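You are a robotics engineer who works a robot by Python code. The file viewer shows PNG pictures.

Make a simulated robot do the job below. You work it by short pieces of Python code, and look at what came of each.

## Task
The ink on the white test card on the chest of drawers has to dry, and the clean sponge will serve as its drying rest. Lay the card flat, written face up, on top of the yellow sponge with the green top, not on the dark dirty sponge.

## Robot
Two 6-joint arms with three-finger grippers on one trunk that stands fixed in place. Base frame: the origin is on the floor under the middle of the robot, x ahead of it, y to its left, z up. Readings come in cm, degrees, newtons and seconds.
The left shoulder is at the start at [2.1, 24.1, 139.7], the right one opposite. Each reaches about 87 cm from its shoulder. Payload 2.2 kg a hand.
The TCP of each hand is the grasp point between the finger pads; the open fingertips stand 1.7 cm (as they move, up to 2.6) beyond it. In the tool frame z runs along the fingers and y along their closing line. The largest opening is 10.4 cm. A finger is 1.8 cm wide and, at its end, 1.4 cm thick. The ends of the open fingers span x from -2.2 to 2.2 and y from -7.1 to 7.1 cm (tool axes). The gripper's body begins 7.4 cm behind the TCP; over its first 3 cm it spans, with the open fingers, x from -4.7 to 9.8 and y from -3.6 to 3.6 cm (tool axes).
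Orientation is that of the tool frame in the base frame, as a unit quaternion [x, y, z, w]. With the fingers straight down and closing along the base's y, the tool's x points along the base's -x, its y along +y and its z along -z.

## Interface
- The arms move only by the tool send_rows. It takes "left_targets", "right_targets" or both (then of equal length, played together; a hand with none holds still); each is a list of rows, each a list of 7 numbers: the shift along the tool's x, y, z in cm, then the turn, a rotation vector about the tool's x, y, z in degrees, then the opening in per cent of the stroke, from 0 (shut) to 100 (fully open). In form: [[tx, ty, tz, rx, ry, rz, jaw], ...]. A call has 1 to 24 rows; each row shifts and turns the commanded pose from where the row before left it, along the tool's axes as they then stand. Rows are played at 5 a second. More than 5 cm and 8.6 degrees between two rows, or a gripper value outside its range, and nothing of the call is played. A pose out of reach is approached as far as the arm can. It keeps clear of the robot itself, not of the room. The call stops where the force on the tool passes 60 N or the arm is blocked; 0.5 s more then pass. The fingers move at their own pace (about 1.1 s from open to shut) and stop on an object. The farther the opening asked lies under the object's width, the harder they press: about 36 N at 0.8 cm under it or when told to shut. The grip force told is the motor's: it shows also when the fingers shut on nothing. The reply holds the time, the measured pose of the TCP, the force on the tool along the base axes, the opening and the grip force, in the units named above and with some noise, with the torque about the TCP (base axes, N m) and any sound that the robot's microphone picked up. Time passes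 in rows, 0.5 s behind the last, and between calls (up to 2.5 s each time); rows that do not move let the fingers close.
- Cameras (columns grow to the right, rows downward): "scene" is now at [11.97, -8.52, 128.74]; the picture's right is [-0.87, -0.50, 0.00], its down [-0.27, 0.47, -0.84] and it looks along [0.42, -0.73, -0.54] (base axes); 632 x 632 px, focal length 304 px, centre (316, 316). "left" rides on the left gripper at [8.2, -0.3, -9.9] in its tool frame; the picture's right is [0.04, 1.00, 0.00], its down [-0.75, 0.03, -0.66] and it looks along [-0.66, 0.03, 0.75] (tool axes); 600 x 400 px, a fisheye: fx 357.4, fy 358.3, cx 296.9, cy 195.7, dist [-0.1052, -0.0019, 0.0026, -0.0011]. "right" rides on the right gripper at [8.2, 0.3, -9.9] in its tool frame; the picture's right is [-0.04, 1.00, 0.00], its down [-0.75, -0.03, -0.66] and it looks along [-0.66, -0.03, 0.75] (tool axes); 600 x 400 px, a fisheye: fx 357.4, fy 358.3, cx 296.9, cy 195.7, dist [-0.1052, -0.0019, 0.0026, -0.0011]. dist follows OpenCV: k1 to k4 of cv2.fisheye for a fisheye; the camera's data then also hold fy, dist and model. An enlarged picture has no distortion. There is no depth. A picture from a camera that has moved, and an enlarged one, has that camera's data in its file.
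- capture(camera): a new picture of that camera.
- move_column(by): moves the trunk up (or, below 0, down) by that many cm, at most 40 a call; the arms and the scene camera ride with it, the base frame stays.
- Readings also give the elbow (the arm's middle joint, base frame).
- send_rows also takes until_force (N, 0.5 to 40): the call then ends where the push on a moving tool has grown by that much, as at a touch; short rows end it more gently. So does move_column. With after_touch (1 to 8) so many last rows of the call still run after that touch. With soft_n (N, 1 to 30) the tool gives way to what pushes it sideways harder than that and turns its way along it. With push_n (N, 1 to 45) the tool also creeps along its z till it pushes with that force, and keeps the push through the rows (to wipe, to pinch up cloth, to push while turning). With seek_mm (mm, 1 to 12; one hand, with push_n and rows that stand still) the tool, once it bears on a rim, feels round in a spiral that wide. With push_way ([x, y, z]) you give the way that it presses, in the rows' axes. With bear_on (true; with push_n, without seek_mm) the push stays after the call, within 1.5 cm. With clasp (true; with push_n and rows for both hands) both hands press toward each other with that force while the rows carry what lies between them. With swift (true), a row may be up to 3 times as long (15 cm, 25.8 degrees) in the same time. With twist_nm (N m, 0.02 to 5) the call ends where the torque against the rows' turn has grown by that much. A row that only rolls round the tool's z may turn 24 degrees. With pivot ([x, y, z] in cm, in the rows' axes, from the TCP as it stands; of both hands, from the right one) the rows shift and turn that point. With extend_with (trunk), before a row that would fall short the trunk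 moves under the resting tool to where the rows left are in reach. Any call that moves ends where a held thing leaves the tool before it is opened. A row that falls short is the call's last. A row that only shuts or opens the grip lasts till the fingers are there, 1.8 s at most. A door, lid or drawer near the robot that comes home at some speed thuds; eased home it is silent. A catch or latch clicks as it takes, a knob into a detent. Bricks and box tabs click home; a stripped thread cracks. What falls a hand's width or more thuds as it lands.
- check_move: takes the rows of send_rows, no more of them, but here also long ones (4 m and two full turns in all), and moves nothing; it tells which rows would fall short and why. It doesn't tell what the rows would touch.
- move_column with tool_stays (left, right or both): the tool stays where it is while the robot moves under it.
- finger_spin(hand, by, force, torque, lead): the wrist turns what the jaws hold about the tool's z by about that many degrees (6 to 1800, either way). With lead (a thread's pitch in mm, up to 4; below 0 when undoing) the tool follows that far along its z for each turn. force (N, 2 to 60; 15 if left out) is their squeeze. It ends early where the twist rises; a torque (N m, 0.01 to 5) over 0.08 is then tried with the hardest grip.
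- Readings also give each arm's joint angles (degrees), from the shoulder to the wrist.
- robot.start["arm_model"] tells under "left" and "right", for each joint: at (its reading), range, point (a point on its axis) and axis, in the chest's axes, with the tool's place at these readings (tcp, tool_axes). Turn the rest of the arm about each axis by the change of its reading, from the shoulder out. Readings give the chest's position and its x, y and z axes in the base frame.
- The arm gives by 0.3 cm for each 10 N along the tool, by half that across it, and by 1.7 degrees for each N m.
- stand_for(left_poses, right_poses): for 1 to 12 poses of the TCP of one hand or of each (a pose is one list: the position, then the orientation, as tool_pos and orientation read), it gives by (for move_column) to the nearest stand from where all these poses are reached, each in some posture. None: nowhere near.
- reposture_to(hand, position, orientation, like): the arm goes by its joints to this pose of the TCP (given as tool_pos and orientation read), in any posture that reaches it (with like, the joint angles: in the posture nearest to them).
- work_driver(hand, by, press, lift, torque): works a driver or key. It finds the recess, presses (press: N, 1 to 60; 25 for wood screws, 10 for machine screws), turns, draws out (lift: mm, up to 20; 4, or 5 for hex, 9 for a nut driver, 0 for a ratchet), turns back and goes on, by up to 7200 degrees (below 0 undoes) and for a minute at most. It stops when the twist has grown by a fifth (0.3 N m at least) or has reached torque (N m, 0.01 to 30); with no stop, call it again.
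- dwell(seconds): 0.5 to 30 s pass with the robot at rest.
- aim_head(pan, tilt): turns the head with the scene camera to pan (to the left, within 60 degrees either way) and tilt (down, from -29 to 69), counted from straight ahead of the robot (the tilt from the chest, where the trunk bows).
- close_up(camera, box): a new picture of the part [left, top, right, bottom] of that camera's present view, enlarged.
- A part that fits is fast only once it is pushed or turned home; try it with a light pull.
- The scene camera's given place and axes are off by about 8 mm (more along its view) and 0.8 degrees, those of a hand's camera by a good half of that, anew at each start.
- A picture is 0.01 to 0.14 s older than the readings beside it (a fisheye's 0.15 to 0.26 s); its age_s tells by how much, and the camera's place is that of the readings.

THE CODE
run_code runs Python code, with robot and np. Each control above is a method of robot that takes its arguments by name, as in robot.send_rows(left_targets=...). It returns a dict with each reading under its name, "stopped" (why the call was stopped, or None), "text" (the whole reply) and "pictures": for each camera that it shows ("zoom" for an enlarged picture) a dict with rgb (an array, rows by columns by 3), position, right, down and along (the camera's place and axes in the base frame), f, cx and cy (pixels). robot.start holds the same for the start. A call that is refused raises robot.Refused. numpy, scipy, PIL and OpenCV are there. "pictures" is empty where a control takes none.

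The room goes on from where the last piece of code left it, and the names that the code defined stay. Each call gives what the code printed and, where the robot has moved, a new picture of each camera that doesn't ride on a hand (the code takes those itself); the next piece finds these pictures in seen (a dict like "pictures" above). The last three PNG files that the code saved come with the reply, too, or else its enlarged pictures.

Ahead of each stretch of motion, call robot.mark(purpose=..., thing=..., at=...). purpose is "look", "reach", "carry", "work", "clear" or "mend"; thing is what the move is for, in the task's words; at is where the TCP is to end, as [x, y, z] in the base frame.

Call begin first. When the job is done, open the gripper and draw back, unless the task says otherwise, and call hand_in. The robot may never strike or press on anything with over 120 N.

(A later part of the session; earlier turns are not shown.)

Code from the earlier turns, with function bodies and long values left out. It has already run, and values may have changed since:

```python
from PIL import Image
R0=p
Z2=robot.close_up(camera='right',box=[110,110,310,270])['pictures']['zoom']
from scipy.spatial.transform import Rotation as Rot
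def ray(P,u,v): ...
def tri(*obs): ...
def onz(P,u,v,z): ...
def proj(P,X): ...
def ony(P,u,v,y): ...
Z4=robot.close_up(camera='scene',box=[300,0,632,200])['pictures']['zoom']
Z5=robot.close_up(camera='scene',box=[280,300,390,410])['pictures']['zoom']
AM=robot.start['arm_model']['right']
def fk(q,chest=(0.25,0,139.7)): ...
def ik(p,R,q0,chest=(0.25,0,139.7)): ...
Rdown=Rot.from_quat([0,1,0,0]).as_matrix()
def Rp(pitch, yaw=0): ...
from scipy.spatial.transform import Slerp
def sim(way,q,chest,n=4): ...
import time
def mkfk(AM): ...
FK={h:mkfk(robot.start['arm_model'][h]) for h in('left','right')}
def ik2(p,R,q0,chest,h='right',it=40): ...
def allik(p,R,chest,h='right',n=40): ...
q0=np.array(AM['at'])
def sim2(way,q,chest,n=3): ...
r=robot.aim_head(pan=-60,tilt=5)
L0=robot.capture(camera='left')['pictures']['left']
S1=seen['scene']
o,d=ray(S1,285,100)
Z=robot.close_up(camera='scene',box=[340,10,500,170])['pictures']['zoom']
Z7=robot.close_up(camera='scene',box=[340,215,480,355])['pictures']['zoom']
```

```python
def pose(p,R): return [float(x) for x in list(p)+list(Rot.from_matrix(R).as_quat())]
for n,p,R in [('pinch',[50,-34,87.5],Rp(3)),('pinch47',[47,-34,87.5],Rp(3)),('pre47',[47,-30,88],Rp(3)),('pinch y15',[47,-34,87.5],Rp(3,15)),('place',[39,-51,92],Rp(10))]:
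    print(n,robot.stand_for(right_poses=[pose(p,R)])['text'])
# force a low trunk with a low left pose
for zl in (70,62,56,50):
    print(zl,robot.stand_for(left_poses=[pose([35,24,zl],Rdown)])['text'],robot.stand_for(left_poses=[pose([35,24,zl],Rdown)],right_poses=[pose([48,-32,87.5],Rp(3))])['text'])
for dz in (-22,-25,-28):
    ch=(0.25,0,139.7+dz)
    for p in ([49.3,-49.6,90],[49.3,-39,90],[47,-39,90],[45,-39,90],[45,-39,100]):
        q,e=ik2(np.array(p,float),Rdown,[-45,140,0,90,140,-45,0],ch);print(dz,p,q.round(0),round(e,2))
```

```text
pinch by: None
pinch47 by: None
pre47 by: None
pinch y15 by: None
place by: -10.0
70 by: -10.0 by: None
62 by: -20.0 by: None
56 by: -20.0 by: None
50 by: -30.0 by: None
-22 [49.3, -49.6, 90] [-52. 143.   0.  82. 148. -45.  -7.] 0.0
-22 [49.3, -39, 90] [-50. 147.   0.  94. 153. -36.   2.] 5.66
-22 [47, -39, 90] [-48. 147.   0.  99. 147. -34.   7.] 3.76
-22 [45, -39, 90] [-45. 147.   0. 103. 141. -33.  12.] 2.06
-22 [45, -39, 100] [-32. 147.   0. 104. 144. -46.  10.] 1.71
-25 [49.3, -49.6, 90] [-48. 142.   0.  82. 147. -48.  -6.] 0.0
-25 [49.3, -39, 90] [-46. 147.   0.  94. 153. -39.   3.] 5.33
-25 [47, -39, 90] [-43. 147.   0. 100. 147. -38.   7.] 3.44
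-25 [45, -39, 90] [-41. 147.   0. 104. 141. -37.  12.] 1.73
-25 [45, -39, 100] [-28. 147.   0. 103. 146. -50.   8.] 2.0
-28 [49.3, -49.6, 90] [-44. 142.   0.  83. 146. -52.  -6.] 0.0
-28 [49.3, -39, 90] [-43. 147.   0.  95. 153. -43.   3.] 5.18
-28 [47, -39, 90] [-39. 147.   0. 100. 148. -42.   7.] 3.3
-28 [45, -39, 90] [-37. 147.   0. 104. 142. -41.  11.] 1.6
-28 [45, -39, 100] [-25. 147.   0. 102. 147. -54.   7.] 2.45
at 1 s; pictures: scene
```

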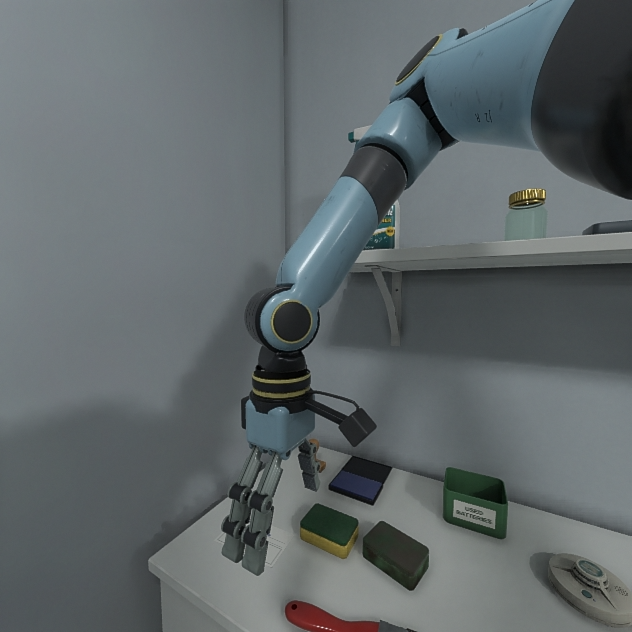

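```python
t=time.time()
for x in (42,48,54):
    for yaw in (0,25,35,45,55):
        row=[]
        for pit in (3,15,30):
            R=Rp(pit,yaw);tip=np.array([x,-36.3,87.4]);p=tip-2.4*R[:,2]
            by=robot.stand_for(right_poses=[pose(p,R)])['by']
            ch=(0.25,0,139.7+(by if by is not None else -10))
            q,e=ik2(p,R,[10,-5,0,70,-90,-70,0],ch)
            row.append(f"{pit}:{by} q={q[[0,1,3]].round(0)}")
        print(x,yaw,row)
print(time.time()-t)
```

```text
42 0 ['3:None q=[ 11. -13.  67.]', '15:None q=[  9. -14.  79.]', '30:None q=[  9. -13.  90.]']
42 25 ['3:None q=[ -7. -14.  88.]', '15:None q=[ -8. -15.  98.]', '30:10.0 q=[ 2. -7. 62.]']
42 35 ['3:0.0 q=[-6. -8. 69.]', '15:0.0 q=[-9. -9. 82.]', '30:0.0 q=[-10.  -7.  94.]']
42 45 ['3:-10.0 q=[-18.  -8.  99.]', '15:0.0 q=[-14.  -6.  87.]', '30:0.0 q=[-14.  -4.  98.]']
42 55 ['3:-10.0 q=[-22.  -3. 103.]', '15:0.0 q=[-18.  -1.  91.]', '30:0.0 q=[-18.   1. 101.]']
48 0 ['3:None q=[ 24. -11.  49.]', '15:None q=[ 21. -12.  63.]', '30:0.0 q=[23. -9. 53.]']
48 25 ['3:None q=[  4. -12.  78.]', '15:None q=[  3. -13.  88.]', '30:0.0 q=[ 6. -8. 77.]']
48 35 ['3:0.0 q=[ 5. -8. 57.]', '15:0.0 q=[ 1. -8. 72.]', '30:0.0 q=[ 0. -6. 84.]']
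48 45 ['3:-10.0 q=[-8. -7. 91.]', '15:-10.0 q=[ -8.  -7. 100.]', '30:0.0 q=[-5. -3. 89.]']
48 55 ['3:-10.0 q=[-12.  -2.  96.]', '15:0.0 q=[-9. -1. 83.]', '30:0.0 q=[-8.  1. 93.]']
54 0 ['3:-20.0 q=[ 33. -12.  54.]', '15:None q=[ 36. -10.  40.]', '30:-30.0 q=[ 39. -12.  83.]']
54 25 ['3:None q=[ 15. -10.  63.]', '15:None q=[ 14. -11.  75.]', '30:-50.0 q=[ 52. -13. 106.]']
54 35 ['3:None q=[ 8. -9. 73.]', '15:0.0 q=[12. -7. 58.]', '30:-10.0 q=[ 9. -7. 91.]']
54 45 ['3:-20.0 q=[  1.  -8. 100.]', '15:-10.0 q=[ 2. -6. 90.]', '30:-10.0 q=[ 5. -4. 97.]']
54 55 ['3:-10.0 q=[-2. -2. 86.]', '15:-10.0 q=[-3. -2. 95.]', '30:0.0 q=[ 2.  1. 83.]']
2.6360177993774414
at 1 s; pictures: scene
```

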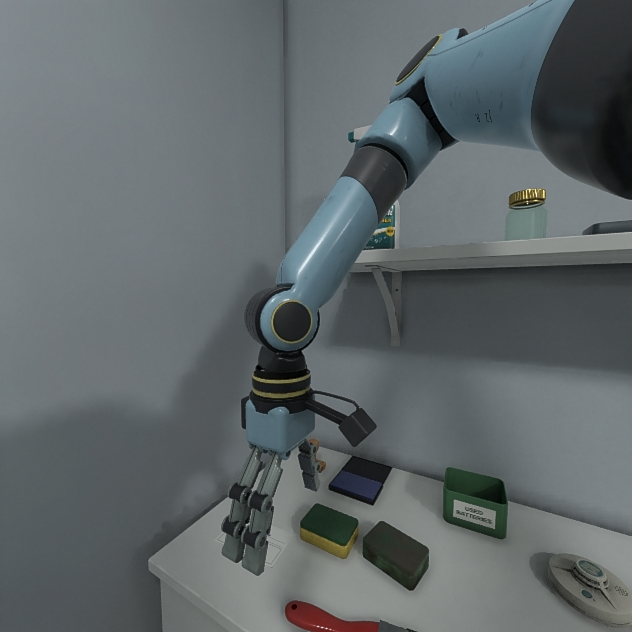

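```python
for x in (54,56,58,60):
    for yt in (-36.6,-35,-33):
        row=[]
        for pit in (3,15,30,45):
            R=Rp(pit,0);tip=np.array([x,yt,87.4]);p=tip-2.4*R[:,2]
            by=robot.stand_for(right_poses=[pose(p,R)])['by']
            ch=(0.25,0,139.7+(by if by is not None else -30))
            q,e=ik2(p,R,[30,-5,0,70,-90,-90,0],ch)
            row.append(f"{pit}:{by} {q[[0,1,3,5]].round(0)}")
        print(x,yt,row)
print('place')
for pit in (5,10):
  for zl in (70,62,50):
    print(pit,zl,robot.stand_for(left_poses=[pose([35,24,zl],Rdown)],right_poses=[pose([41,-51,92],Rp(pit,-3))])['text'])
```

```text
54 -36.6 ['3:-20.0 [ 33. -12.  55. -97.]', '15:-20.0 [ 32. -12.  65. -97.]', '30:-30.0 [  39.  -11.   83. -106.]', '45:-20.0 [  35.   -6.   81. -108.]']
54 -35 ['3:None [ 33. -15.  71. -96.]', '15:None [ 35. -16.  77. -99.]', '30:-40.0 [  48.  -14.   85. -111.]', '45:-20.0 [  35.   -8.   80. -108.]']
54 -33 ['3:None [ 34. -18.  69. -97.]', '15:None [  36.  -18.   75. -100.]', '30:-10.0 [ 33. -12.  56. -95.]', '45:-20.0 [  35.  -10.   79. -108.]']
56 -36.6 ['3:-20.0 [ 38. -11.  46. -97.]', '15:-40.0 [  46.  -14.   78. -101.]', '30:-30.0 [  42.  -10.   77. -106.]', '45:-20.0 [  38.   -5.   75. -107.]']
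56 -35 ['3:-20.0 [ 39. -12.  44. -98.]', '15:-20.0 [ 37. -13.  56. -98.]', '30:-30.0 [  42.  -12.   76. -106.]', '45:-20.0 [  38.   -7.   74. -107.]']
56 -33 ['3:None [ 38. -17.  62. -98.]', '15:None [  39.  -17.   69. -101.]', '30:-20.0 [  37.  -13.   66. -101.]', '45:-20.0 [  39.  -10.   73. -107.]']
58 -36.6 ['3:-40.0 [ 46. -13.  69. -96.]', '15:-40.0 [  49.  -13.   72. -101.]', '30:-40.0 [  54.  -10.   74. -110.]', '45:-20.0 [  42.   -5.   68. -105.]']
58 -35 ['3:-30.0 [ 42. -14.  57. -98.]', '15:-30.0 [  43.  -14.   64. -100.]', '30:-40.0 [  54.  -12.   73. -111.]', '45:-20.0 [  42.   -7.   68. -106.]']
58 -33 ['3:None [ 43. -15.  55. -99.]', '15:-20.0 [ 43. -14.  46. -99.]', '30:-40.0 [  55.  -14.   72. -111.]', '45:-20.0 [  42.   -9.   67. -106.]']
60 -36.6 ['3:-50.0 [ 57. -13.  65. -97.]', '15:-40.0 [  53.  -12.   65. -102.]', '30:-40.0 [  57.   -9.   67. -110.]', '45:-30.0 [  52.   -5.   68. -112.]']
60 -35 ['3:-40.0 [ 50. -14.  60. -98.]', '15:-50.0 [  63.  -14.   64. -105.]', '30:-40.0 [  58.  -11.   66. -110.]', '45:-30.0 [  52.   -7.   67. -112.]']
60 -33 ['3:-30.0 [  48.  -15.   45. -100.]', '15:-30.0 [  48.  -15.   54. -101.]', '30:-40.0 [  58.  -13.   65. -111.]', '45:-30.0 [  53.   -9.   66. -113.]']
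place
5 70 by: -20.0
5 62 by: -20.0
5 50 by: -30.0
10 70 by: -10.0
10 62 by: -20.0
10 50 by: -30.0
at 1 s; pictures: scene
```

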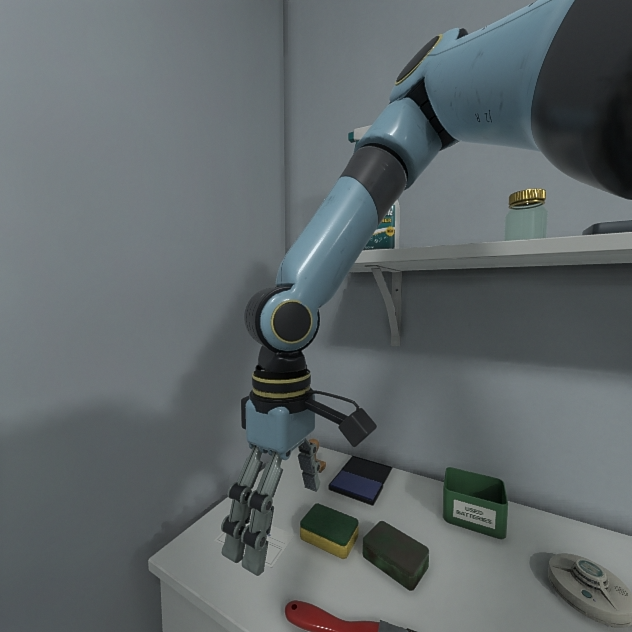

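```python
def shelf_gap(q,ch,ys=-60,zs=138.5):
    P,Q,pts,ax=FK['right'](q,ch);a=ax[3]/np.linalg.norm(ax[3]);u=np.cross(a,[1,0,0]);u/=np.linalg.norm(u);v=np.cross(a,u)
    th=np.linspace(0,2*np.pi,24)
    X=np.vstack([pts[3]+s*5.7*a+5.5*(np.outer(np.cos(th),u)+np.outer(np.sin(th),v)) for s in(-1,0,1)])
    dy=np.maximum(X[:,1]-ys,0);dz_=np.maximum(zs-X[:,2],0)
    return np.hypot(dy,dz_).min()
for ride,dz in ((0,-25),(10,-25)):
    q=q0.copy();print('ride',ride)
    for d in np.linspace(-ride,dz,6):
        ch=(0.25,0,139.7+d);q,e=ik2(np.array([32,-35.9,109.7-ride]),Rdown,q,ch);print('  ',d,q.round(0),round(e,2),FK['right'](q,ch)[2][3].round(0),shelf_gap(q,ch).round(1))
    q1,e=ik2(np.array([48.5,-48,95.]),Rp(45),[33,20,0,80,-20,-105,-20],ch);print(q1,e)
    for s in np.linspace(0,1,11):
        qq=q*(1-s)+q1*s;P,Q,pts,_=FK['right'](qq,ch);print('   tcp',P.round(0),'z',Q[:,2],'elbow',pts[3].round(0),'wrist',pts[5].round(0),shelf_gap(qq,ch).round(1))
way=[([48.5,-48,95],Rp(45)),([48.5,-49,90],Rp(50)),([53,-38,90],Rp(50)),([56,-35,92],Rp(35)),([57.5,-33,87.4],Rp(3)),([57.5,-34.3,87.4],Rp(3)),([55,-38,94],Rp(8)),([41,-51,92],Rp(10))]
sim2(way,q1,ch,2)
```

```text
ride 0
   0.0 [-37. 133.   0. 130.  92. -36.  54.] 0.0 [ 19. -49. 157.] 2.8
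   -5.0 [-26. 129.   0. 132. 100. -45.  48.] 0.0 [ 14. -51. 153.] 1.5
   -10.0 [-16. 128.   0. 133. 108. -53.  42.] 0.0 [ 11. -51. 149.] 1.1
   -15.0 [ -7. 131.   0. 132. 118. -58.  36.] 0.0 [  8. -50. 146.] 2.0
   -20.0 [ -1. 135.   0. 129. 127. -62.  30.] 0.01 [  6. -48. 144.] 3.8
   -25.0 [  4. 141.   0. 125. 137. -67.  23.] 0.0 [  4. -46. 141.] 6.3
[  36.24   15.79    0.     99.44  -38.25 -115.    -33.56] 4.5383577236835615
   tcp [ 32. -36. 110.] z [ 0. -0. -1.] elbow [  4. -46. 141.] wrist [ 32. -36. 131.] 6.3
   tcp [ 35. -41. 110.] z [ 0.13 -0.07 -0.99] elbow [  3. -51. 136.] wrist [ 32. -40. 131.] 3.5
   tcp [ 38. -46. 109.] z [ 0.27 -0.16 -0.95] elbow [  3. -55. 130.] wrist [ 32. -43. 129.] 2.8
   tcp [ 41. -51. 108.] z [ 0.39 -0.24 -0.89] elbow [  3. -58. 123.] wrist [ 33. -46. 127.] 8.3
   tcp [ 44. -55. 107.] z [ 0.48 -0.34 -0.81] elbow [  5. -58. 116.] wrist [ 34. -48. 124.] 15.5
   tcp [ 46. -58. 106.] z [ 0.51 -0.44 -0.74] elbow [  7. -58. 109.] wrist [ 35. -49. 121.] 22.2
   tcp [ 48. -60. 104.] z [ 0.49 -0.54 -0.68] elbow [ 10. -55. 103.] wrist [ 38. -48. 118.] 28.3
   tcp [ 49. -60. 101.] z [ 0.43 -0.63 -0.64] elbow [ 14. -52.  98.] wrist [ 40. -46. 115.] 33.9
   tcp [ 50. -58.  99.] z [ 0.34 -0.69 -0.63] elbow [ 18. -47.  94.] wrist [ 43. -43. 112.] 39.0
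   tcp [ 51. -54.  97.] z [ 0.23 -0.73 -0.64] elbow [ 21. -40.  91.] wrist [ 46. -39. 111.] 43.5
   tcp [ 51. -49.  96.] z [ 0.1  -0.75 -0.65] elbow [ 24. -33.  90.] wrist [ 48. -33. 110.] 47.6
ride 10
   -10.0 [-37. 133.   0. 130.  92. -36.  54.] 0.0 [ 19. -49. 147.] 2.8
   -13.0 [-30. 130.   0. 132.  97. -42.  50.] 0.0 [ 16. -50. 144.] 1.9
   -16.0 [-23. 129.   0. 133. 102. -47.  46.] 0.0 [ 14. -51. 142.] 1.3
   -19.0 [-17. 128.   0. 133. 107. -51.  43.] 0.0 [ 12. -51. 140.] 1.1
   -22.0 [-12. 129.   0. 133. 112. -55.  40.] 0.0 [ 10. -51. 138.] 1.9
   -25.0 [ -7. 131.   0. 132. 118. -58.  36.] 0.0 [  8. -50. 136.] 3.4
[  36.24   15.79    0.     99.44  -38.25 -115.    -33.56] 4.5383577236835615
   tcp [ 32. -36. 100.] z [ 0.  0. -1.] elbow [  8. -50. 136.] wrist [ 32. -36. 121.] 3.4
   tcp [ 36. -40. 100.] z [ 0.17 -0.06 -0.98] elbow [  6. -54. 131.] wrist [ 32. -39. 121.] 3.9
   tcp [ 40. -45. 101.] z [ 0.34 -0.14 -0.93] elbow [  5. -57. 125.] wrist [ 33. -42. 121.] 6.2
   tcp [ 43. -49. 102.] z [ 0.47 -0.23 -0.85] elbow [  5. -58. 119.] wrist [ 33. -44. 120.] 13.4
   tcp [ 46. -53. 102.] z [ 0.55 -0.34 -0.76] elbow [  6. -58. 112.] wrist [ 34. -46. 118.] 19.9
   tcp [ 48. -56. 102.] z [ 0.57 -0.45 -0.68] elbow [  8. -57. 106.] wrist [ 36. -47. 116.] 25.7
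   tcp [ 49. -58. 101.] z [ 0.54 -0.56 -0.63] elbow [ 10. -54. 100.] wrist [ 38. -46. 114.] 31.2
   tcp [ 50. -59.  99.] z [ 0.46 -0.65 -0.6 ] elbow [ 14. -51.  96.] wrist [ 40. -45. 112.] 36.1
   tcp [ 50. -57.  98.] z [ 0.35 -0.71 -0.6 ] elbow [ 17. -46.  92.] wrist [ 43. -42. 111.] 40.5
   tcp [ 51. -54.  97.] z [ 0.23 -0.75 -0.63] elbow [ 21. -40.  90.] wrist [ 46. -38. 110.] 44.3
   tcp [ 51. -49.  96.] z [ 0.1  -0.75 -0.65] elbow [ 24. -33.  90.] wrist [ 48. -33. 110.] 47.6
   [  34.   18.    0.   98.  -32. -115.  -29.] 4.08 elbow [ 23. -35.  89.] wrist [ 48. -34. 108.]
   [  32.   19.    0.   97.  -27. -115.  -25.] 3.25 elbow [ 22. -36.  89.] wrist [ 48. -35. 106.]
-> [48.5, -49, 90]
   [  35.    9.    0.   94.  -38. -115.  -27.] 2.63 elbow [ 24. -30.  89.] wrist [ 51. -30. 106.]
   [  39.    0.    0.   89.  -46. -115.  -26.] 1.52 elbow [ 26. -24.  90.] wrist [ 53. -24. 106.]
-> [53, -38, 90]
   [  40.   -5.    0.   84.  -57. -112.  -26.] 0.0 elbow [ 26. -21.  90.] wrist [ 54. -21. 105.]
   [  42.   -9.    0.   78.  -67. -108.  -24.] 0.0 elbow [ 27. -19.  91.] wrist [ 56. -18. 104.]
-> [56, -35, 92]
   [  39.  -12.    0.   67.  -83. -100.  -14.] 0.0 elbow [ 26. -17.  91.] wrist [ 57. -14.  97.]
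   [ 41. -12.   0.  50. -97. -98.  -0.] 0.0 elbow [ 26. -17.  91.] wrist [ 57. -12.  89.]
-> [57.5, -33, 87.4]
   [ 40. -12.   0.  50. -96. -98.  -1.] 0.0 elbow [ 26. -17.  91.] wrist [ 57. -12.  89.]
   [ 40. -11.   0.  51. -96. -97.  -1.] 0.0 elbow [ 26. -17.  91.] wrist [ 57. -13.  89.]
-> [57.5, -34.3, 87.4]
   [ 37. -10.   0.  65. -94. -95. -11.] 0.0 elbow [ 25. -18.  89.] wrist [ 56. -15.  93.]
   [ 36.  -9.   0.  75. -91. -95. -20.] 0.0 elbow [ 24. -19.  89.] wrist [ 55. -17.  97.]
-> [55, -38, 94]
   [ 24.  -1.   0.  94. -83. -94. -27.] 0.0 elbow [ 18. -24.  84.] wrist [ 48. -24.  96.]
   [ 12.  13.   0. 108. -69. -99. -29.] 0.0 elbow [ 12. -32.  83.] wrist [ 41. -30.  96.]
-> [41, -51, 92]
at 1 s; pictures: none, as the robot has not moved
```

```python
def elbow_pts(q,ch):
    P,Q,pts,ax=FK['right'](q,ch);a=ax[3]/np.linalg.norm(ax[3]);u=np.cross(a,[1,0,0]);u/=np.linalg.norm(u);v=np.cross(a,u)
    th=np.linspace(0,2*np.pi,24)
    return np.vstack([pts[3]+s*5.7*a+5.5*(np.outer(np.cos(th),u)+np.outer(np.sin(th),v)) for s in(-1,0,1)])
def top_gap(q,ch):
    X=elbow_pts(q,ch);return np.hypot(np.maximum(X[:,1]+37.2,0),np.maximum(X[:,2]-87.5,0)).min()
for p in ([38,-37,109.7],[40,-40,109.7],[40,-39,108],[41,-42,109.7],[39,-37,106]):
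    q=q0.copy();o=[]
    for d in np.linspace(0,-24,7):
        ch=(0.25,0,139.7+d);q,e=ik2(np.array(p,float),Rdown,q,ch);o.append((int(q[0]),int(q[1]),round(float(e),1),round(float(shelf_gap(q,ch)),1)))
    print(p,o)
ch=(0.25,0,115.7)
qa,e=ik2(np.array([40,-39,108.]),Rdown,q0,ch)
for p,R in [([48,-56,106],Rp(35,25)),([48,-56,108],Rp(30,20)),([48,-55,106],Rp(35,40)),([48,-54,106],Rp(40,45)),([48,-58,110],Rp(25,10)),([50,-56,110],Rp(30,20)),([50,-58,106],Rp(40,30))]:
    q1,e=ik2(np.array(p,float),R,[40,45,0,100,0,-105,-20],ch)
    ss=np.linspace(0,1,31);Q=[qa*(1-s)+q1*s for s in ss];T=np.array([FK['right'](x,ch)[0] for x in Q])
    print(p,q1.round(0),round(e,2),'shelf',min(shelf_gap(x,ch) for x in Q).round(1),'top',min(top_gap(x,ch) for x in Q).round(1),T.min(0),T.max(0),FK['right'](q1,ch)[2][3])
```

```text
[38, -37, 109.7] [(-42, 144, 0.0, 7.9), (-34, 142, 0.0, 7.1), (-28, 141, 0.0, 6.8), (-21, 142, 0.0, 7.0), (-16, 143, 0.0, 7.5), (-11, 145, 0.0, 8.5), (-8, 147, 0.4, 9.4)]
[40, -40, 109.7] [(-43, 140, 0.0, 6.4), (-36, 139, 0.0, 5.7), (-29, 138, 0.0, 5.4), (-23, 139, 0.0, 5.5), (-18, 140, 0.0, 6.1), (-14, 142, 0.0, 7.0), (-10, 144, 0.0, 8.2)]
[40, -39, 108] [(-46, 143, 0.0, 7.8), (-39, 142, 0.0, 7.0), (-32, 141, 0.0, 6.5), (-26, 141, 0.0, 6.5), (-21, 141, 0.0, 6.8), (-16, 143, 0.0, 7.6), (-12, 145, 0.0, 8.6)]
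[41, -42, 109.7] [(-43, 139, 0.0, 5.5), (-36, 137, 0.0, 4.8), (-30, 136, 0.0, 4.5), (-24, 137, 0.0, 4.7), (-19, 138, 0.0, 5.2), (-15, 140, 0.0, 6.1), (-12, 142, 0.0, 7.2)]
[39, -37, 106] [(-49, 147, 0.4, 9.4), (-42, 145, 0.0, 8.7), (-35, 144, 0.0, 8.1), (-29, 143, 0.0, 7.8), (-23, 144, 0.0, 8.0), (-17, 145, 0.0, 8.6), (-13, 147, 0.1, 9.4)]
[48, -56, 106] [  34.   40.    0.  112.   -9. -114.  -44.] 0.0 shelf 2.3 top 0.3 [ 39.22 -60.31 104.5 ] [ 48.   -39.   108.06] [ 19.15 -46.24  95.48]
[48, -56, 108] [  36.   35.    0.  111.  -22. -113.  -48.] 0.0 shelf 2.6 top 0.0 [ 39.52 -61.56 105.56] [ 48.15 -39.   108.09] [ 21.24 -43.73  94.77]
[48, -55, 106] [  26.   54.    0.  119.   14. -105.  -38.] 0.0 shelf 2.4 top 3.4 [ 38.77 -56.44 103.81] [ 48. -39. 108.] [ 13.69 -51.83  98.81]
[48, -54, 106] [  27.   57.    0.  118.   24. -105.  -39.] 0.0 shelf 2.4 top 4.9 [ 38.6  -55.36 104.16] [ 48. -39. 108.] [ 13.4  -52.82 100.33]
[48, -58, 110] [  41.   31.    0.  105.  -36. -111.  -49.] 0.0 shelf 2.4 top 0.5 [ 39.97 -65.38 107.55] [ 48.3 -39.  110. ] [ 23.61 -41.68  95.24]
[50, -56, 110] [  42.   31.    0.  107.  -25. -112.  -52.] 0.0 shelf 2.4 top 1.1 [ 39.86 -62.94 106.99] [ 50.02 -39.   110.  ] [ 23.96 -41.96  95.87]
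[50, -58, 106] [  37.   44.    0.  106.    3. -110.  -45.] 0.0 shelf 2.4 top 2.5 [ 39.65 -61.57 105.3 ] [ 50.   -39.   108.52] [ 19.19 -48.05  97.7 ]
at 1 s; pictures: none, as the robot has not moved
```

```python
last=r
def cur(h='right'): return np.array(last[h+'_tool_pos'],float),Rot.from_quat(last[h+'_orientation']).as_matrix()
def rows_from(poses,start=None,h='right'):
    p,R=start if start is not None else cur(h);out=[]
    for p1,R1,j in poses:
        p1=np.array(p1,float)
        out.append([float(x) for x in np.r_[R.T@(p1-p),Rot.from_matrix(R.T@R1).as_rotvec(degrees=True),j]]);p,R=p1,R1
    return out
def line(a,b,j0,j1,n=None,step=3.0,ang=6.0):
    (p0,Ra),(p1,Rb)=a,b;p0=np.array(p0,float);p1=np.array(p1,float)
    if n is None: n=int(max(1,np.ceil(np.linalg.norm(p1-p0)/step),np.ceil(np.degrees(Rot.from_matrix(Ra.T@Rb).magnitude())/ang)))
    sl=Slerp([0,1],Rot.from_matrix([Ra,Rb]))
    return [(p0*(1-s)+p1*s,sl(s).as_matrix(),j0*(1-s)+j1*s) for s in np.linspace(0,1,n+1)[1:]]
def show(r):
    print('stopped',r['stopped']);print('\n'.join(l for l in r['text'].split('\n') if not l.startswith(('left_ori','left_wr','left_gr','left_j','left_el','head','trunk'))))
RR=rows_from(line(cur(),([40,-40,109.7],Rdown),0,0,n=5))
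LL=[[0.8,0,0,0,0,0,100]]*5
c=robot.check_move(left_targets=LL,right_targets=RR);print(c['text'])
robot.mark(purpose='reach',thing='white test card',at=[40,-40,109.7])
last=robot.send_rows(left_targets=LL,right_targets=RR);show(last)
R1=robot.capture(camera='right')['pictures']['right'];Image.fromarray(R1['rgb']).save('r1.png')
```

```text
every row is in reach
stopped None
time_s: 3.5
left_tool_pos: [57.3, 23.98, 104.74]
left_force: [0.0, 1.4, 0.5]
right_tool_pos: [40.09, -40.02, 109.86]
right_orientation: [0.0, 1.0, 0.001, 0.001]
right_force: [0.0, 0.3, 0.5]
right_wrist_torque: [-0.02, -0.01, 0.0]
right_grip_width: 0.0
right_grasp_force: 27.1
right_joint angles: [-42.6, 140.9, 0.0, 112.1, 120.4, -32.2, 26.4]
right_elbow: [22.37, -45.96, 156.99]
left joints allow a turn about the tool's z of: [170.0, -170.0]
right joints allow a turn about the tool's z of: [140.0, -200.0]
chest position: [0.24, -0.01, 139.7]
chest axes: [[1.0, 0.0, -0.0058], [0.0, 1.0, 0.0002], [0.0058, -0.0002, 1.0]]
at 3 s; pictures: scene, r1.png
```

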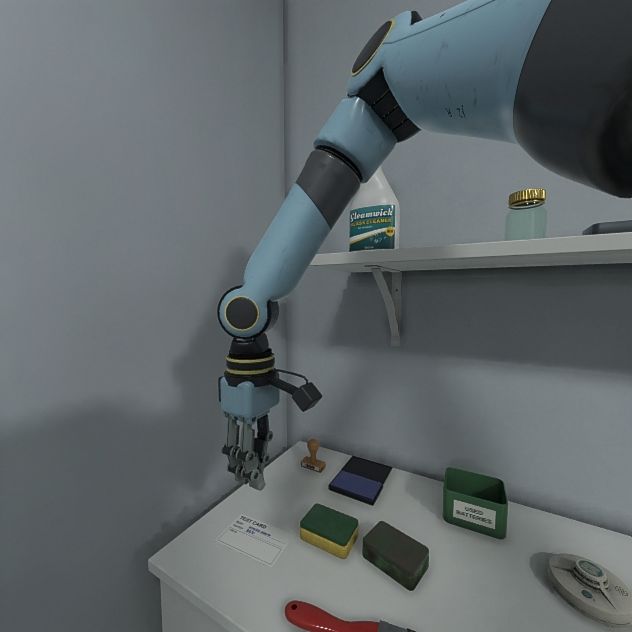

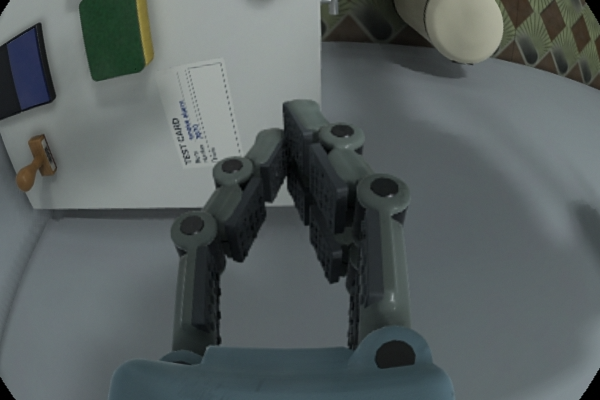

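```python
P1=cur()
A1=robot.close_up(camera='scene',box=[195,390,305,500])['pictures']['zoom'];Image.fromarray(A1['rgb']).save('a.png')
A2=robot.close_up(camera='right',box=[150,50,440,340])['pictures']['zoom'];Image.fromarray(A2['rgb']).save('b.png')
A3=robot.close_up(camera='right',box=[135,45,275,185])['pictures']['zoom']
A4=robot.close_up(camera='scene',box=[200,485,306,591])['pictures']['zoom']
A5=robot.close_up(camera='scene',box=[285,215,425,355])['pictures']['zoom']
A6=robot.close_up(camera='scene',box=[275,480,381,586])['pictures']['zoom']
im=Image.new('RGB',(1264,1264))
for k,A in enumerate((A3,A4,A5,A6)): im.paste(Image.fromarray(A['rgb']),(632*(k%2),632*(k//2)))
im.save('c.png')
```

```text
at 3 s; pictures: a.png, b.png, c.png
```

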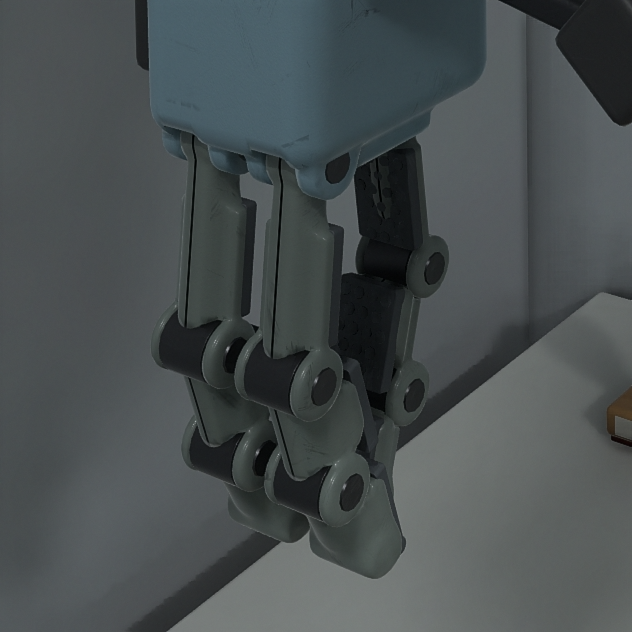

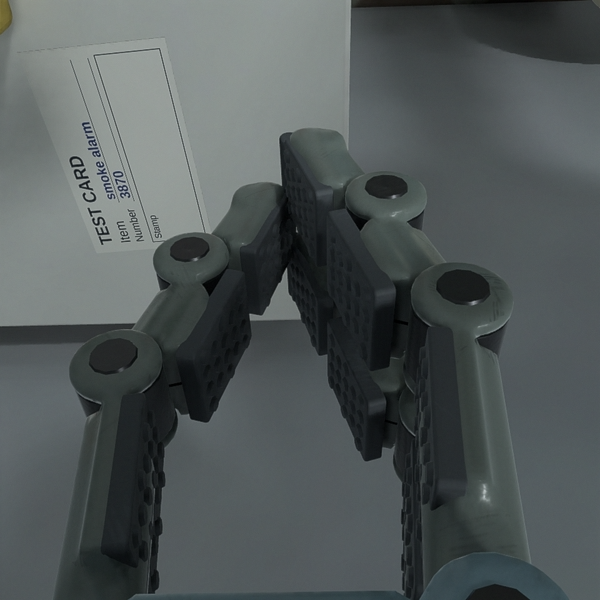

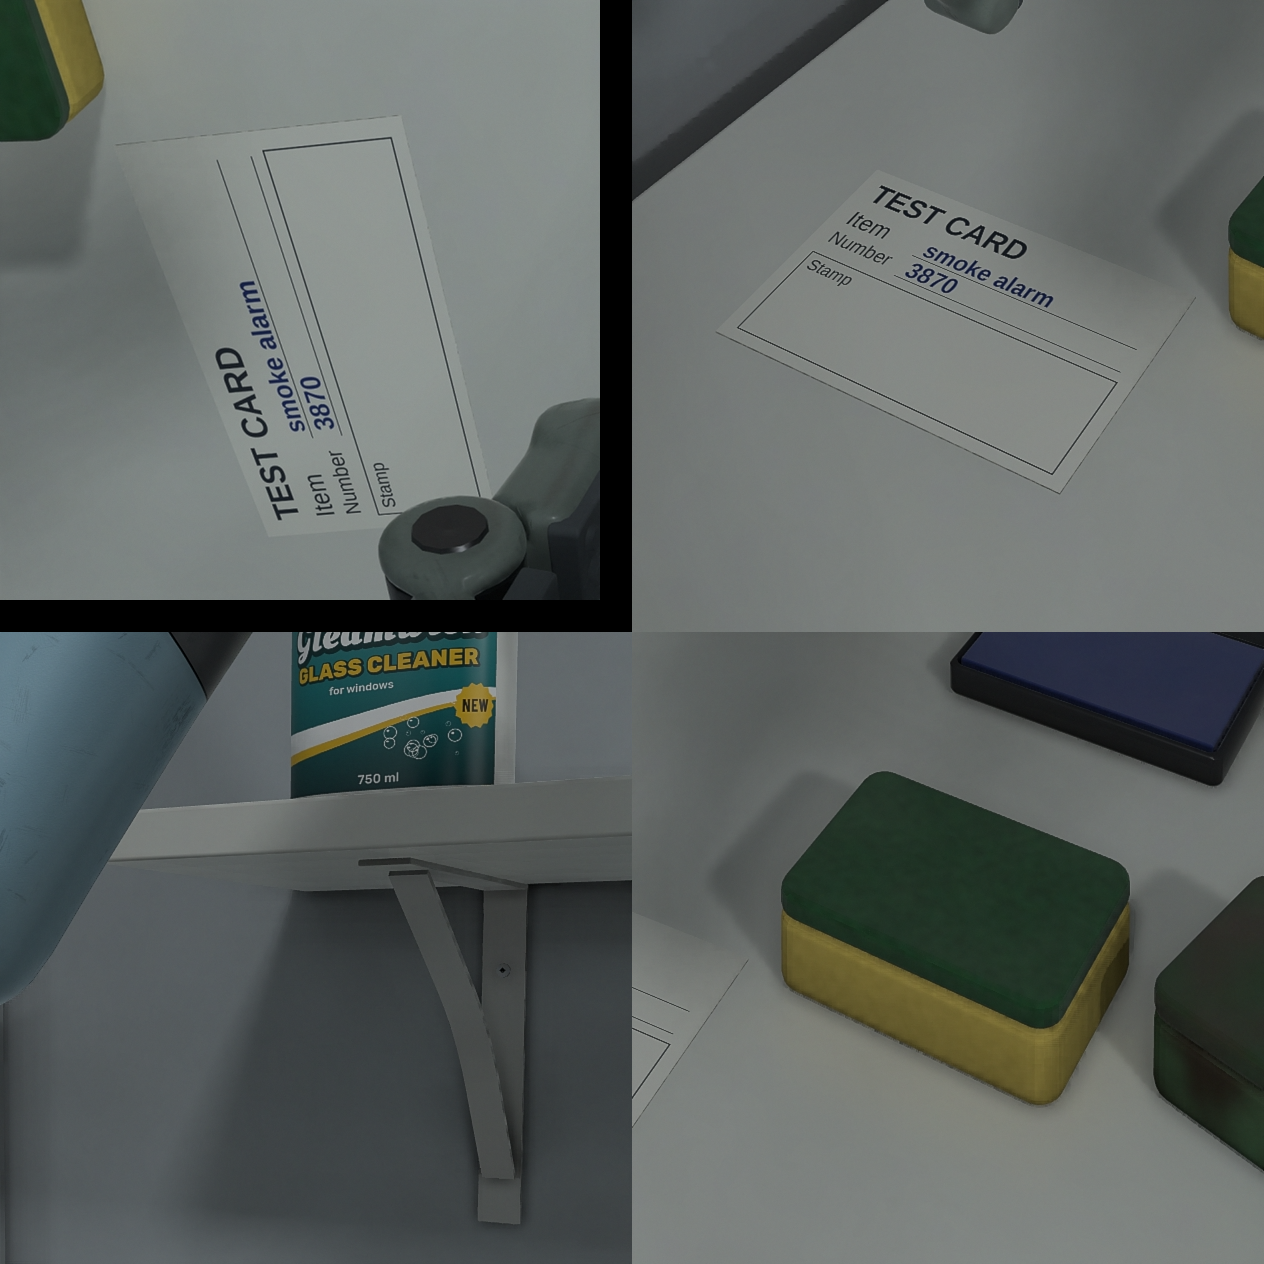

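```python
def tool_onx(P,T,u,v,x):
    o,d=ray(P,u,v);o=T[1].T@(o-T[0]);d=T[1].T@d
    return o+d*(x-o[0])/d[0]
for n,u,v,x in [('s k1',113,354,1.0),('s k2',188,247,1.0),('s tip out',238,190,.9),('s tip in',285,192,.9),('s pad base',246,258,.9),('p k1',462,286,2.3),('p k2',385,186,2.3),('p tip in',281,135,2.2),('p tip out',342,133,2.2),('p pad base',314,195,2.2)]:
    print(n,tool_onx(A2,P1,u,v,x))
P0=(np.array(robot.start['right_tool_pos']),Rdown)
for n,u,v,x in [('s k1',108,251,1.0),('s k2',113,191,1.0),('s tip in',149,147,.9),('s pad base',141,184,.9),('p k1',483,213,2.3),('p k2',475,154,2.3),('p tip in',437,111,2.2),('p pad base',440,152,2.2),('base',394,354,2.6)]:
    print('open',n,tool_onx(R0,P0,u,v,x))
print('hand-hand',tri((Z2,298,151),(A3,401,116)),tri((Z2,113,166),(A3,115,145)),tri((Z2,220,386),(A3,269,537)))
print('hand-scene',tri((A4,1060-632,493),(A3,401,116)),tri((A4,1195-632,297),(A3,115,145)),tri((A4,878-632,170),(A3,269,537)))
robot.mark(purpose='reach',thing='white test card',at=[40,-40,109.7])
last=robot.move_column(by=-24,tool_stays='right');show(last)
```

```text
s k1 [ 1.   -3.   -2.95]
s k2 [ 1.   -2.19 -0.05]
s tip out [ 0.9  -1.4   2.22]
s tip in [ 0.9  -0.33  2.07]
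s pad base [ 0.9  -1.03 -0.33]
p k1 [ 2.3   2.47 -3.05]
p k2 [ 2.3   1.62 -0.18]
p tip in [ 2.2  -0.34  2.21]
p tip out [2.2  0.95 2.19]
p pad base [ 2.2   0.34 -0.24]
open s k1 [ 1.   -5.68 -4.01]
open s k2 [ 1.   -6.7  -1.11]
open s tip in [ 0.9  -6.19  1.87]
open s pad base [ 0.9  -5.62 -0.66]
open p k1 [ 2.3   5.09 -4.11]
open p k2 [ 2.3  6.  -1.4]
open p tip in [2.2  5.67 1.7 ]
open p pad base [ 2.2   4.76 -1.17]
open base [ 2.6   1.86 -7.74]
hand-hand (array([ 42.15, -46.89,  87.96]), [0.1, 0.1]) (array([ 42.53, -54.41,  88.01]), [0.05, 0.05]) (array([ 55.21, -53.78,  87.89]), [0.04, 0.04])
hand-scene (array([ 43.15, -47.45,  85.43]), [0.24, 0.24]) (array([ 43.69, -55.49,  85.38]), [0.36, 0.36]) (array([ 58.16, -55.47,  84.1 ]), [0.18, 0.18])
stopped None
time_s: 8.2
left_tool_pos: [57.21, 23.97, 78.71]
left_force: [-0.5, 0.5, 0.4]
right_tool_pos: [40.2, -40.06, 109.8]
right_orientation: [0.001, 1.0, 0.001, 0.001]
right_force: [0.6, 0.0, 0.1]
right_wrist_torque: [-0.03, -0.01, -0.02]
right_grip_width: 0.0
right_grasp_force: 27.5
right_joint angles: [-2.4, 141.3, 0.0, 111.5, 137.5, -66.2, 14.5]
right_elbow: [10.64, -45.5, 141.68]
chest position: [2.25, -0.04, 115.59]
chest axes: [[0.9965, 0.0, -0.084], [0.0, 1.0, 0.0001], [0.084, -0.0001, 0.9965]]
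at 8 s; pictures: scene
```

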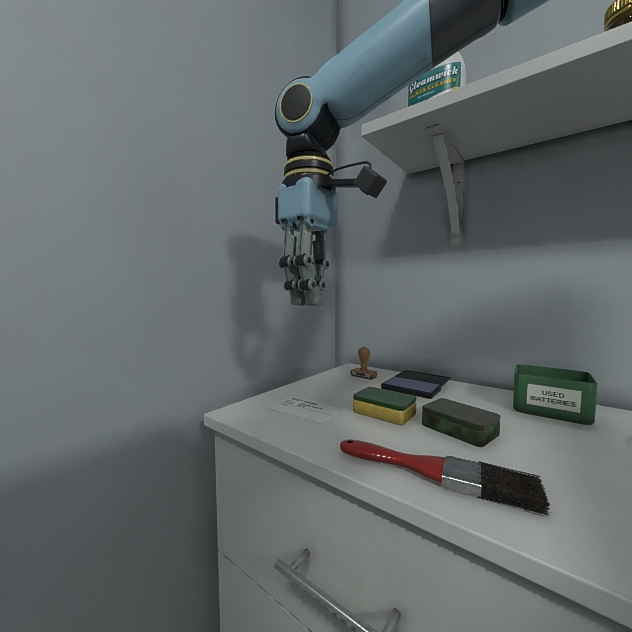

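```python
S2=seen['scene'];print({k:v for k,v in S2.items() if k!='rgb'})
B1=robot.close_up(camera='scene',box=[345,105,495,255])['pictures']['zoom'];Image.fromarray(B1['rgb']).save('a.png')
B2=robot.close_up(camera='scene',box=[195,330,355,490])['pictures']['zoom'];Image.fromarray(B2['rgb']).save('b.png')
B3=robot.close_up(camera='scene',box=[325,360,445,480])['pictures']['zoom'];Image.fromarray(B3['rgb']).save('c.png')
```

```text
{'position': array([ 14.06,  -8.04, 109.33]), 'right': array([-0.79, -0.62,  0.  ]), 'down': array([-0.05,  0.07, -1.  ]), 'along': array([ 0.62, -0.78, -0.09]), 'f': 303.6, 'cx': 316.0, 'cy': 316.0, 'age_s': 0.038}
at 8 s; pictures: a.png, b.png, c.png
```

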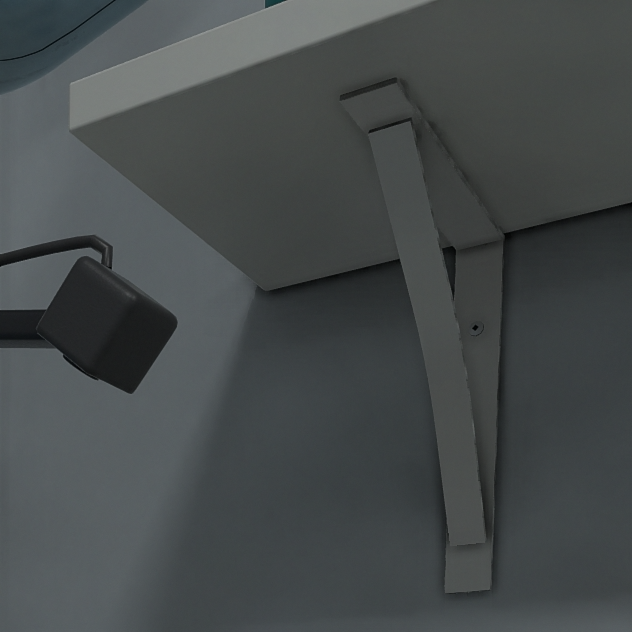

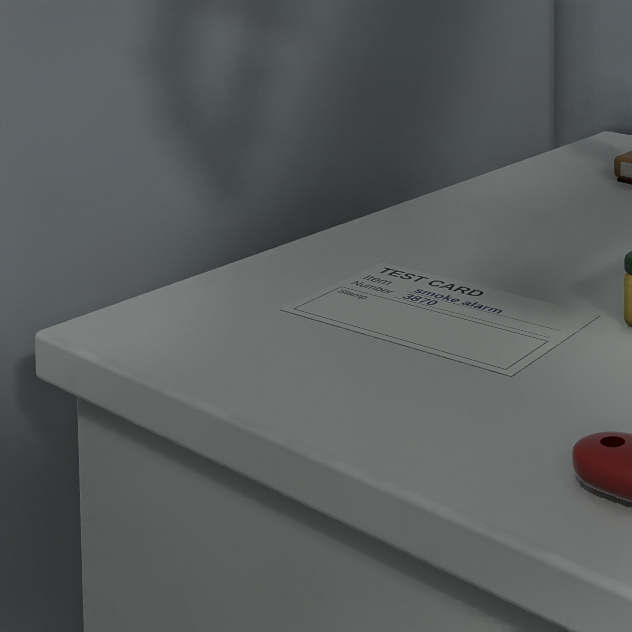

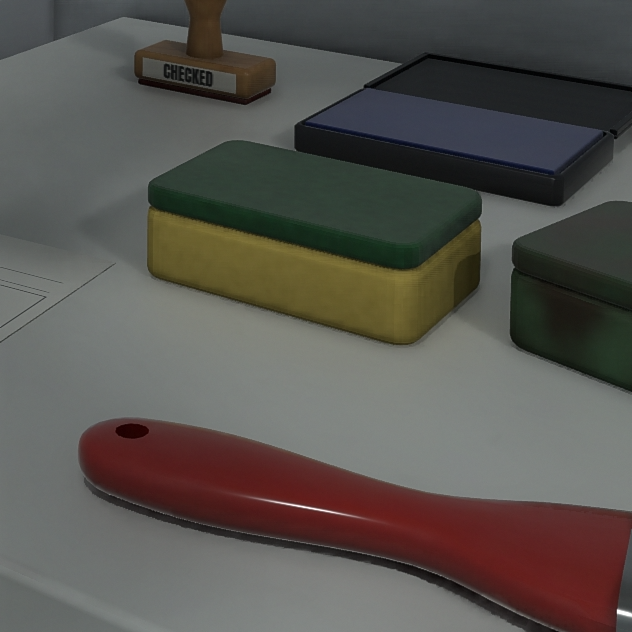

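```python
print('screw',tri((A5,503,970-632),(B1,476,328)))
X,_=tri((A5,411,858-632),(B1,396,78));print('bracket tip',X,_)
print('shelf back corner',tri((A5,304,891-632),(B1,267,291)))
print('shelf front',onz(B1,70,130,X[2]),onz(B1,432,1,X[2]),onz(S2,630,48,X[2]))
print('card',tri((A4,1060-632,493),(B2,512,376)),tri((A4,716-632,331),(B2,280,309)),tri((A4,1195-632,297),(B2,600,316)))
print('brush hole',tri((Z5,98,452),(B3,132,430)))
def mkfk2(AM):
    P=np.array(AM['point']);A=np.array(AM['axis']);at=np.array(AM['at']);Ks=[]
    for a in A:
        n=np.linalg.norm(a);a=a/n if n>.5 else a
        Ks.append(np.array([[0,-a[2],a[1]],[a[2],0,-a[0]],[-a[1],a[0],0]]))
    tcp=np.array(AM['tcp']);TA=np.array(AM['tool_axes']).T
    def f(q,chest):
        b=chest[3] if len(chest)>3 else .0059
        R=np.array([[np.cos(b),0,np.sin(b)],[0,1,0],[-np.sin(b),0,np.cos(b)]]);t=np.array(chest[:3],float);pts=[];ax=[]
        for i in range(7):
            pts.append(R@P[i]+t);ax.append(R@A[i])
            if i==2: continue
            th=np.radians(q[i]-at[i]);K=Ks[i];Ri=np.eye(3)+np.sin(th)*K+(1-np.cos(th))*K@K
            t=t+R@(P[i]-Ri@P[i]);R=R@Ri
        return R@tcp+t,R@TA,np.array(pts),np.array(ax)
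    return f
FK['right']=mkfk2(AM)
def chest(): return tuple(last['chest position'])+(np.arcsin(last['chest axes'][2][0]),)
ch=chest();qa=np.array(last['right_joint angles']);print(FK['right'](qa,ch)[0])
for p,R in [([48,-54,106],Rp(40,45)),([50,-56,106],Rp(42,40)),([50,-56,104],Rp(48,45)),([49,-55,104],Rp(50,50)),([50,-58,108],Rp(42,30))]:
    q1,e=ik2(np.array(p,float),R,[40,45,0,100,0,-105,-20],ch)
    ss=np.linspace(0,1,31);Q=[qa*(1-s)+q1*s for s in ss];T=np.array([FK['right'](x,ch)[0] for x in Q])
    print(p,q1.round(0),round(e,2),'shelf',min(shelf_gap(x,ch) for x in Q).round(1),min(shelf_gap(x,ch,-63,139) for x in Q).round(1),'top',min(top_gap(x,ch) for x in Q).round(1),T.min(0),T.max(0),FK['right'](q1,ch)[2][3])
```

```text
screw (array([ 32.97, -84.57, 133.65]), [0.07, 0.07])
bracket tip [ 31.76 -65.48 138.4 ] [0.06, 0.06]
shelf back corner (array([ 44.86, -84.67, 138.31]), [0.01, 0.01])
shelf front [ 44.65 -60.81 138.4 ] [ 29.15 -60.79 138.4 ] [  8.64 -62.39 138.4 ]
card (array([ 41.79, -45.41,  87.89]), [0.01, 0.01]) (array([ 54.44, -44.5 ,  87.8 ]), [0.01, 0.01]) (array([ 42.42, -52.98,  87.79]), [0.0, 0.0])
brush hole (array([ 35.11, -42.1 ,  88.68]), [0.09, 0.09])
[ 40.12 -40.06 109.8 ]
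[48, -54, 106] [  27.   66.    0.  122.   31. -102.  -31.] 0.0 shelf 2.4 5.2 top 8.3 [ 39.26 -54.38 104.6 ] [ 48.   -40.06 109.8 ] [ 12.27 -55.46 103.58]
[50, -56, 106] [  35.   55.    0.  114.   21. -108.  -40.] 0.0 shelf 2.5 5.1 top 4.6 [ 39.73 -57.35 105.35] [ 50.   -40.06 109.8 ] [ 16.75 -52.24  99.97]
[50, -56, 104] [  33.   59.    0.  112.   32. -105.  -40.] 0.0 shelf 2.4 5.2 top 6.0 [ 39.84 -56.91 103.97] [ 50.   -40.06 109.8 ] [ 15.14 -53.62 101.38]
[49, -55, 104] [  29.   66.    0.  114.   42. -101.  -38.] 0.01 shelf 2.4 5.2 top 8.6 [ 39.73 -55.4  103.97] [ 48.99 -40.06 109.8 ] [ 12.84 -55.43 103.9 ]
[50, -58, 108] [  43.   48.    0.  109.    9. -115.  -44.] 0.19 shelf 2.4 5.2 top 4.0 [ 39.94 -60.65 107.39] [ 50.09 -40.06 109.93] [ 20.66 -49.75  99.32]
at 8 s; pictures: none, as the robot has not moved
```

```python
robot.mark(purpose='reach',thing='white test card',at=[50,-56,104])
last=robot.reposture_to(hand='right',position=[50,-56,104],orientation=[float(x) for x in Rot.from_matrix(Rp(48,45)).as_quat()],like=[33,59,0,112,32,-105,-40]);show(last)
P2=cur();R2=robot.capture(camera='right')['pictures']['right'];Image.fromarray(R2['rgb']).save('r2.png')
```

```text
stopped None
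time_s: 11.3
left_tool_pos: [57.21, 24.16, 78.7]
left_force: [0.6, 0.0, 0.0]
right_tool_pos: [49.95, -56.15, 104.05]
right_orientation: [-0.358, 0.863, -0.329, 0.138]
right_force: [0.6, 0.6, -0.1]
right_wrist_torque: [-0.02, 0.02, -0.03]
right_grip_width: 0.0
right_grasp_force: 27.0
right_joint angles: [32.6, 59.8, 0.0, 111.8, 32.6, -104.4, -39.6]
right_elbow: [15.03, -53.85, 101.8]
chest position: [2.27, -0.11, 115.75]
chest axes: [[0.9964, 0.0, -0.0843], [0.0, 1.0, 0.0002], [0.0843, -0.0002, 0.9964]]
at 11 s; pictures: scene, r2.png
```

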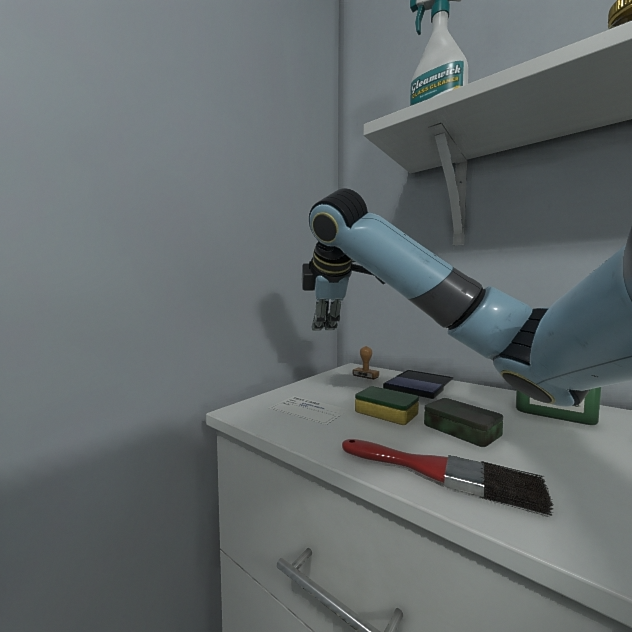

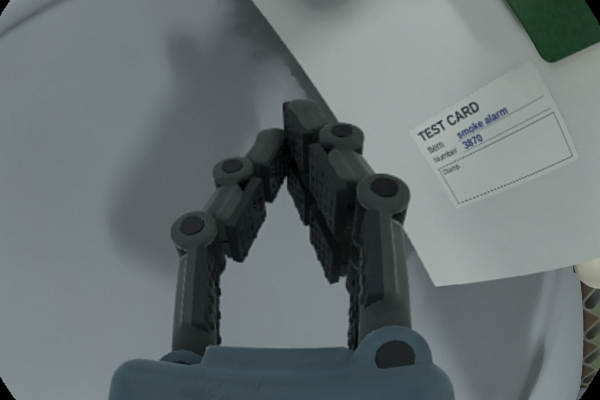

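```python
C1=robot.close_up(camera='right',box=[395,50,595,250])['pictures']['zoom'];Image.fromarray(C1['rgb']).save('a.png')
C2=robot.close_up(camera='right',box=[415,150,595,330])['pictures']['zoom'];Image.fromarray(C2['rgb']).save('b.png')
for dz in (-10,-13,-16):
    ch=(0.25+2*(dz/24)**2,0,139.7+dz,.006+.078*(dz/24)**2);print('dz',dz)
    q=np.array([30,25,0,80,0,-105,-10.])
    for n,tip,R in [('above',[48.7,-50,91],Rp(60)),('press',[48.7,-50,88.5],Rp(60)),('press68',[48.7,-50,88.5],Rp(68)),('slid',[52,-39,88.5],Rp(60)),('slid68',[52,-39,88.5],Rp(68)),('pre55',[55,-34.3,88],Rp(13)),('pre57',[57,-34.3,88],Rp(13)),('pinch',[56,-36.7,88],Rp(13)),('place',[40,-54,92.5],Rp(15))]:
        q,e=ik2(np.array(tip)-2.2*R[:,2],R,q,ch);print('  ',n,q.round(1),round(e,2),FK['right'](q,ch)[2][3].round(0),top_gap(q,ch).round(1))
```

```text
dz -10
   above [  25.2   21.7    0.    88.2  -10.5 -108.9  -12.3] 0.01 [ 18. -37. 102.] 8.2
   press [  24.    20.8    0.    85.5  -10.9 -105.3  -11. ] 0.0 [ 18. -36. 101.] 8.1
   press68 [  25.    25.1    0.    84.6    1.2 -106.7   -9.6] 0.0 [ 18. -39. 103.] 7.9
   slid [  28.9    4.4    0.    82.1  -27.4 -106.8  -10.8] 0.0 [ 21. -27. 101.] 9.4
   slid68 [  29.7    8.5    0.    82.9  -15.4 -109.5   -9.5] 0.0 [ 21. -29. 101.] 9.3
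   pre55 [ 40.6 -11.6   0.   32.2 -83.8 -95.6  19.5] 0.0 [ 26. -17. 106.] 19.3
   pre57 [ 54.5 -10.9   0.    5.7 -79.9 -93.9  32.2] 0.47 [ 31. -18. 112.] 23.5
   pinch [ 170.   -18.7    0.     2.  -135.1  -98.4  172. ] 139.39 [  6. -13. 162.] 73.0
   place [ 170.   -19.7    0.     2.  -117.8  -26.1  172. ] 149.05 [  6. -13. 162.] 73.0
dz -13
   above [  27.2   22.8    0.    91.4   -9.9 -113.4  -13.7] 0.0 [ 19. -37.  99.] 5.7
   press [  25.6   22.     0.    89.2  -10.2 -109.9  -12.4] 0.0 [ 18. -37.  99.] 5.6
   press68 [  26.7   26.5    0.    88.1    2.4 -111.3  -10. ] 0.0 [ 19. -39. 100.] 5.4
   slid [  30.5    4.6    0.    85.9  -28.  -111.2  -13.3] 0.0 [ 22. -27.  98.] 7.1
   slid68 [  31.5    9.     0.    86.5  -15.6 -114.2  -11.1] 0.0 [ 22. -29.  99.] 6.8
   pre55 [ 36.8 -12.4   0.   45.3 -85.9 -96.5  10.6] 0.0 [ 25. -17. 101.] 17.2
   pre57 [ 43.5 -11.7   0.   33.7 -83.9 -96.4  15.7] 0.0 [ 27. -17. 104.] 18.1
   pinch [ 38.7  -9.9   0.   42.8 -83.9 -94.9  11.1] 0.0 [ 26. -18. 102.] 16.1
   place [  6.3  13.1   0.   99.8 -62.4 -95.8 -13.2] 0.01 [  9. -32.  94.] 2.1
dz -16
   above [  29.6   23.9    0.    94.4   -9.4 -115.   -15.3] 1.78 [ 20. -38.  97.] 3.4
   press [  27.7   23.2    0.    92.6   -9.5 -114.4  -13.8] 0.0 [ 19. -38.  96.] 3.3
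   press68 [  28.9   27.8    0.    91.2    3.5 -115.   -10.5] 0.48 [ 19. -40.  98.] 3.0
   slid [  32.7    4.8    0.    89.4  -28.8 -115.   -16. ] 0.28 [ 23. -27.  96.] 5.2
   slid68 [  33.8    9.4    0.    89.8  -16.  -115.   -12.9] 2.41 [ 23. -30.  96.] 4.4
   pre55 [ 35.2 -13.2   0.   54.5 -87.7 -97.    3.5] 0.0 [ 24. -16.  97.] 16.4
   pre57 [ 40.4 -12.5   0.   45.8 -85.9 -97.2   7.2] 0.01 [ 26. -17.  99.] 16.5
   pinch [ 36.8 -10.5   0.   52.6 -85.3 -95.7   3.8] 0.0 [ 25. -18.  98.] 14.9
   place [  7.6  14.4   0.  104.6 -61.8 -98.4 -17.9] 0.0 [  9. -33.  91.] 0.0
at 11 s; pictures: a.png, b.png
```

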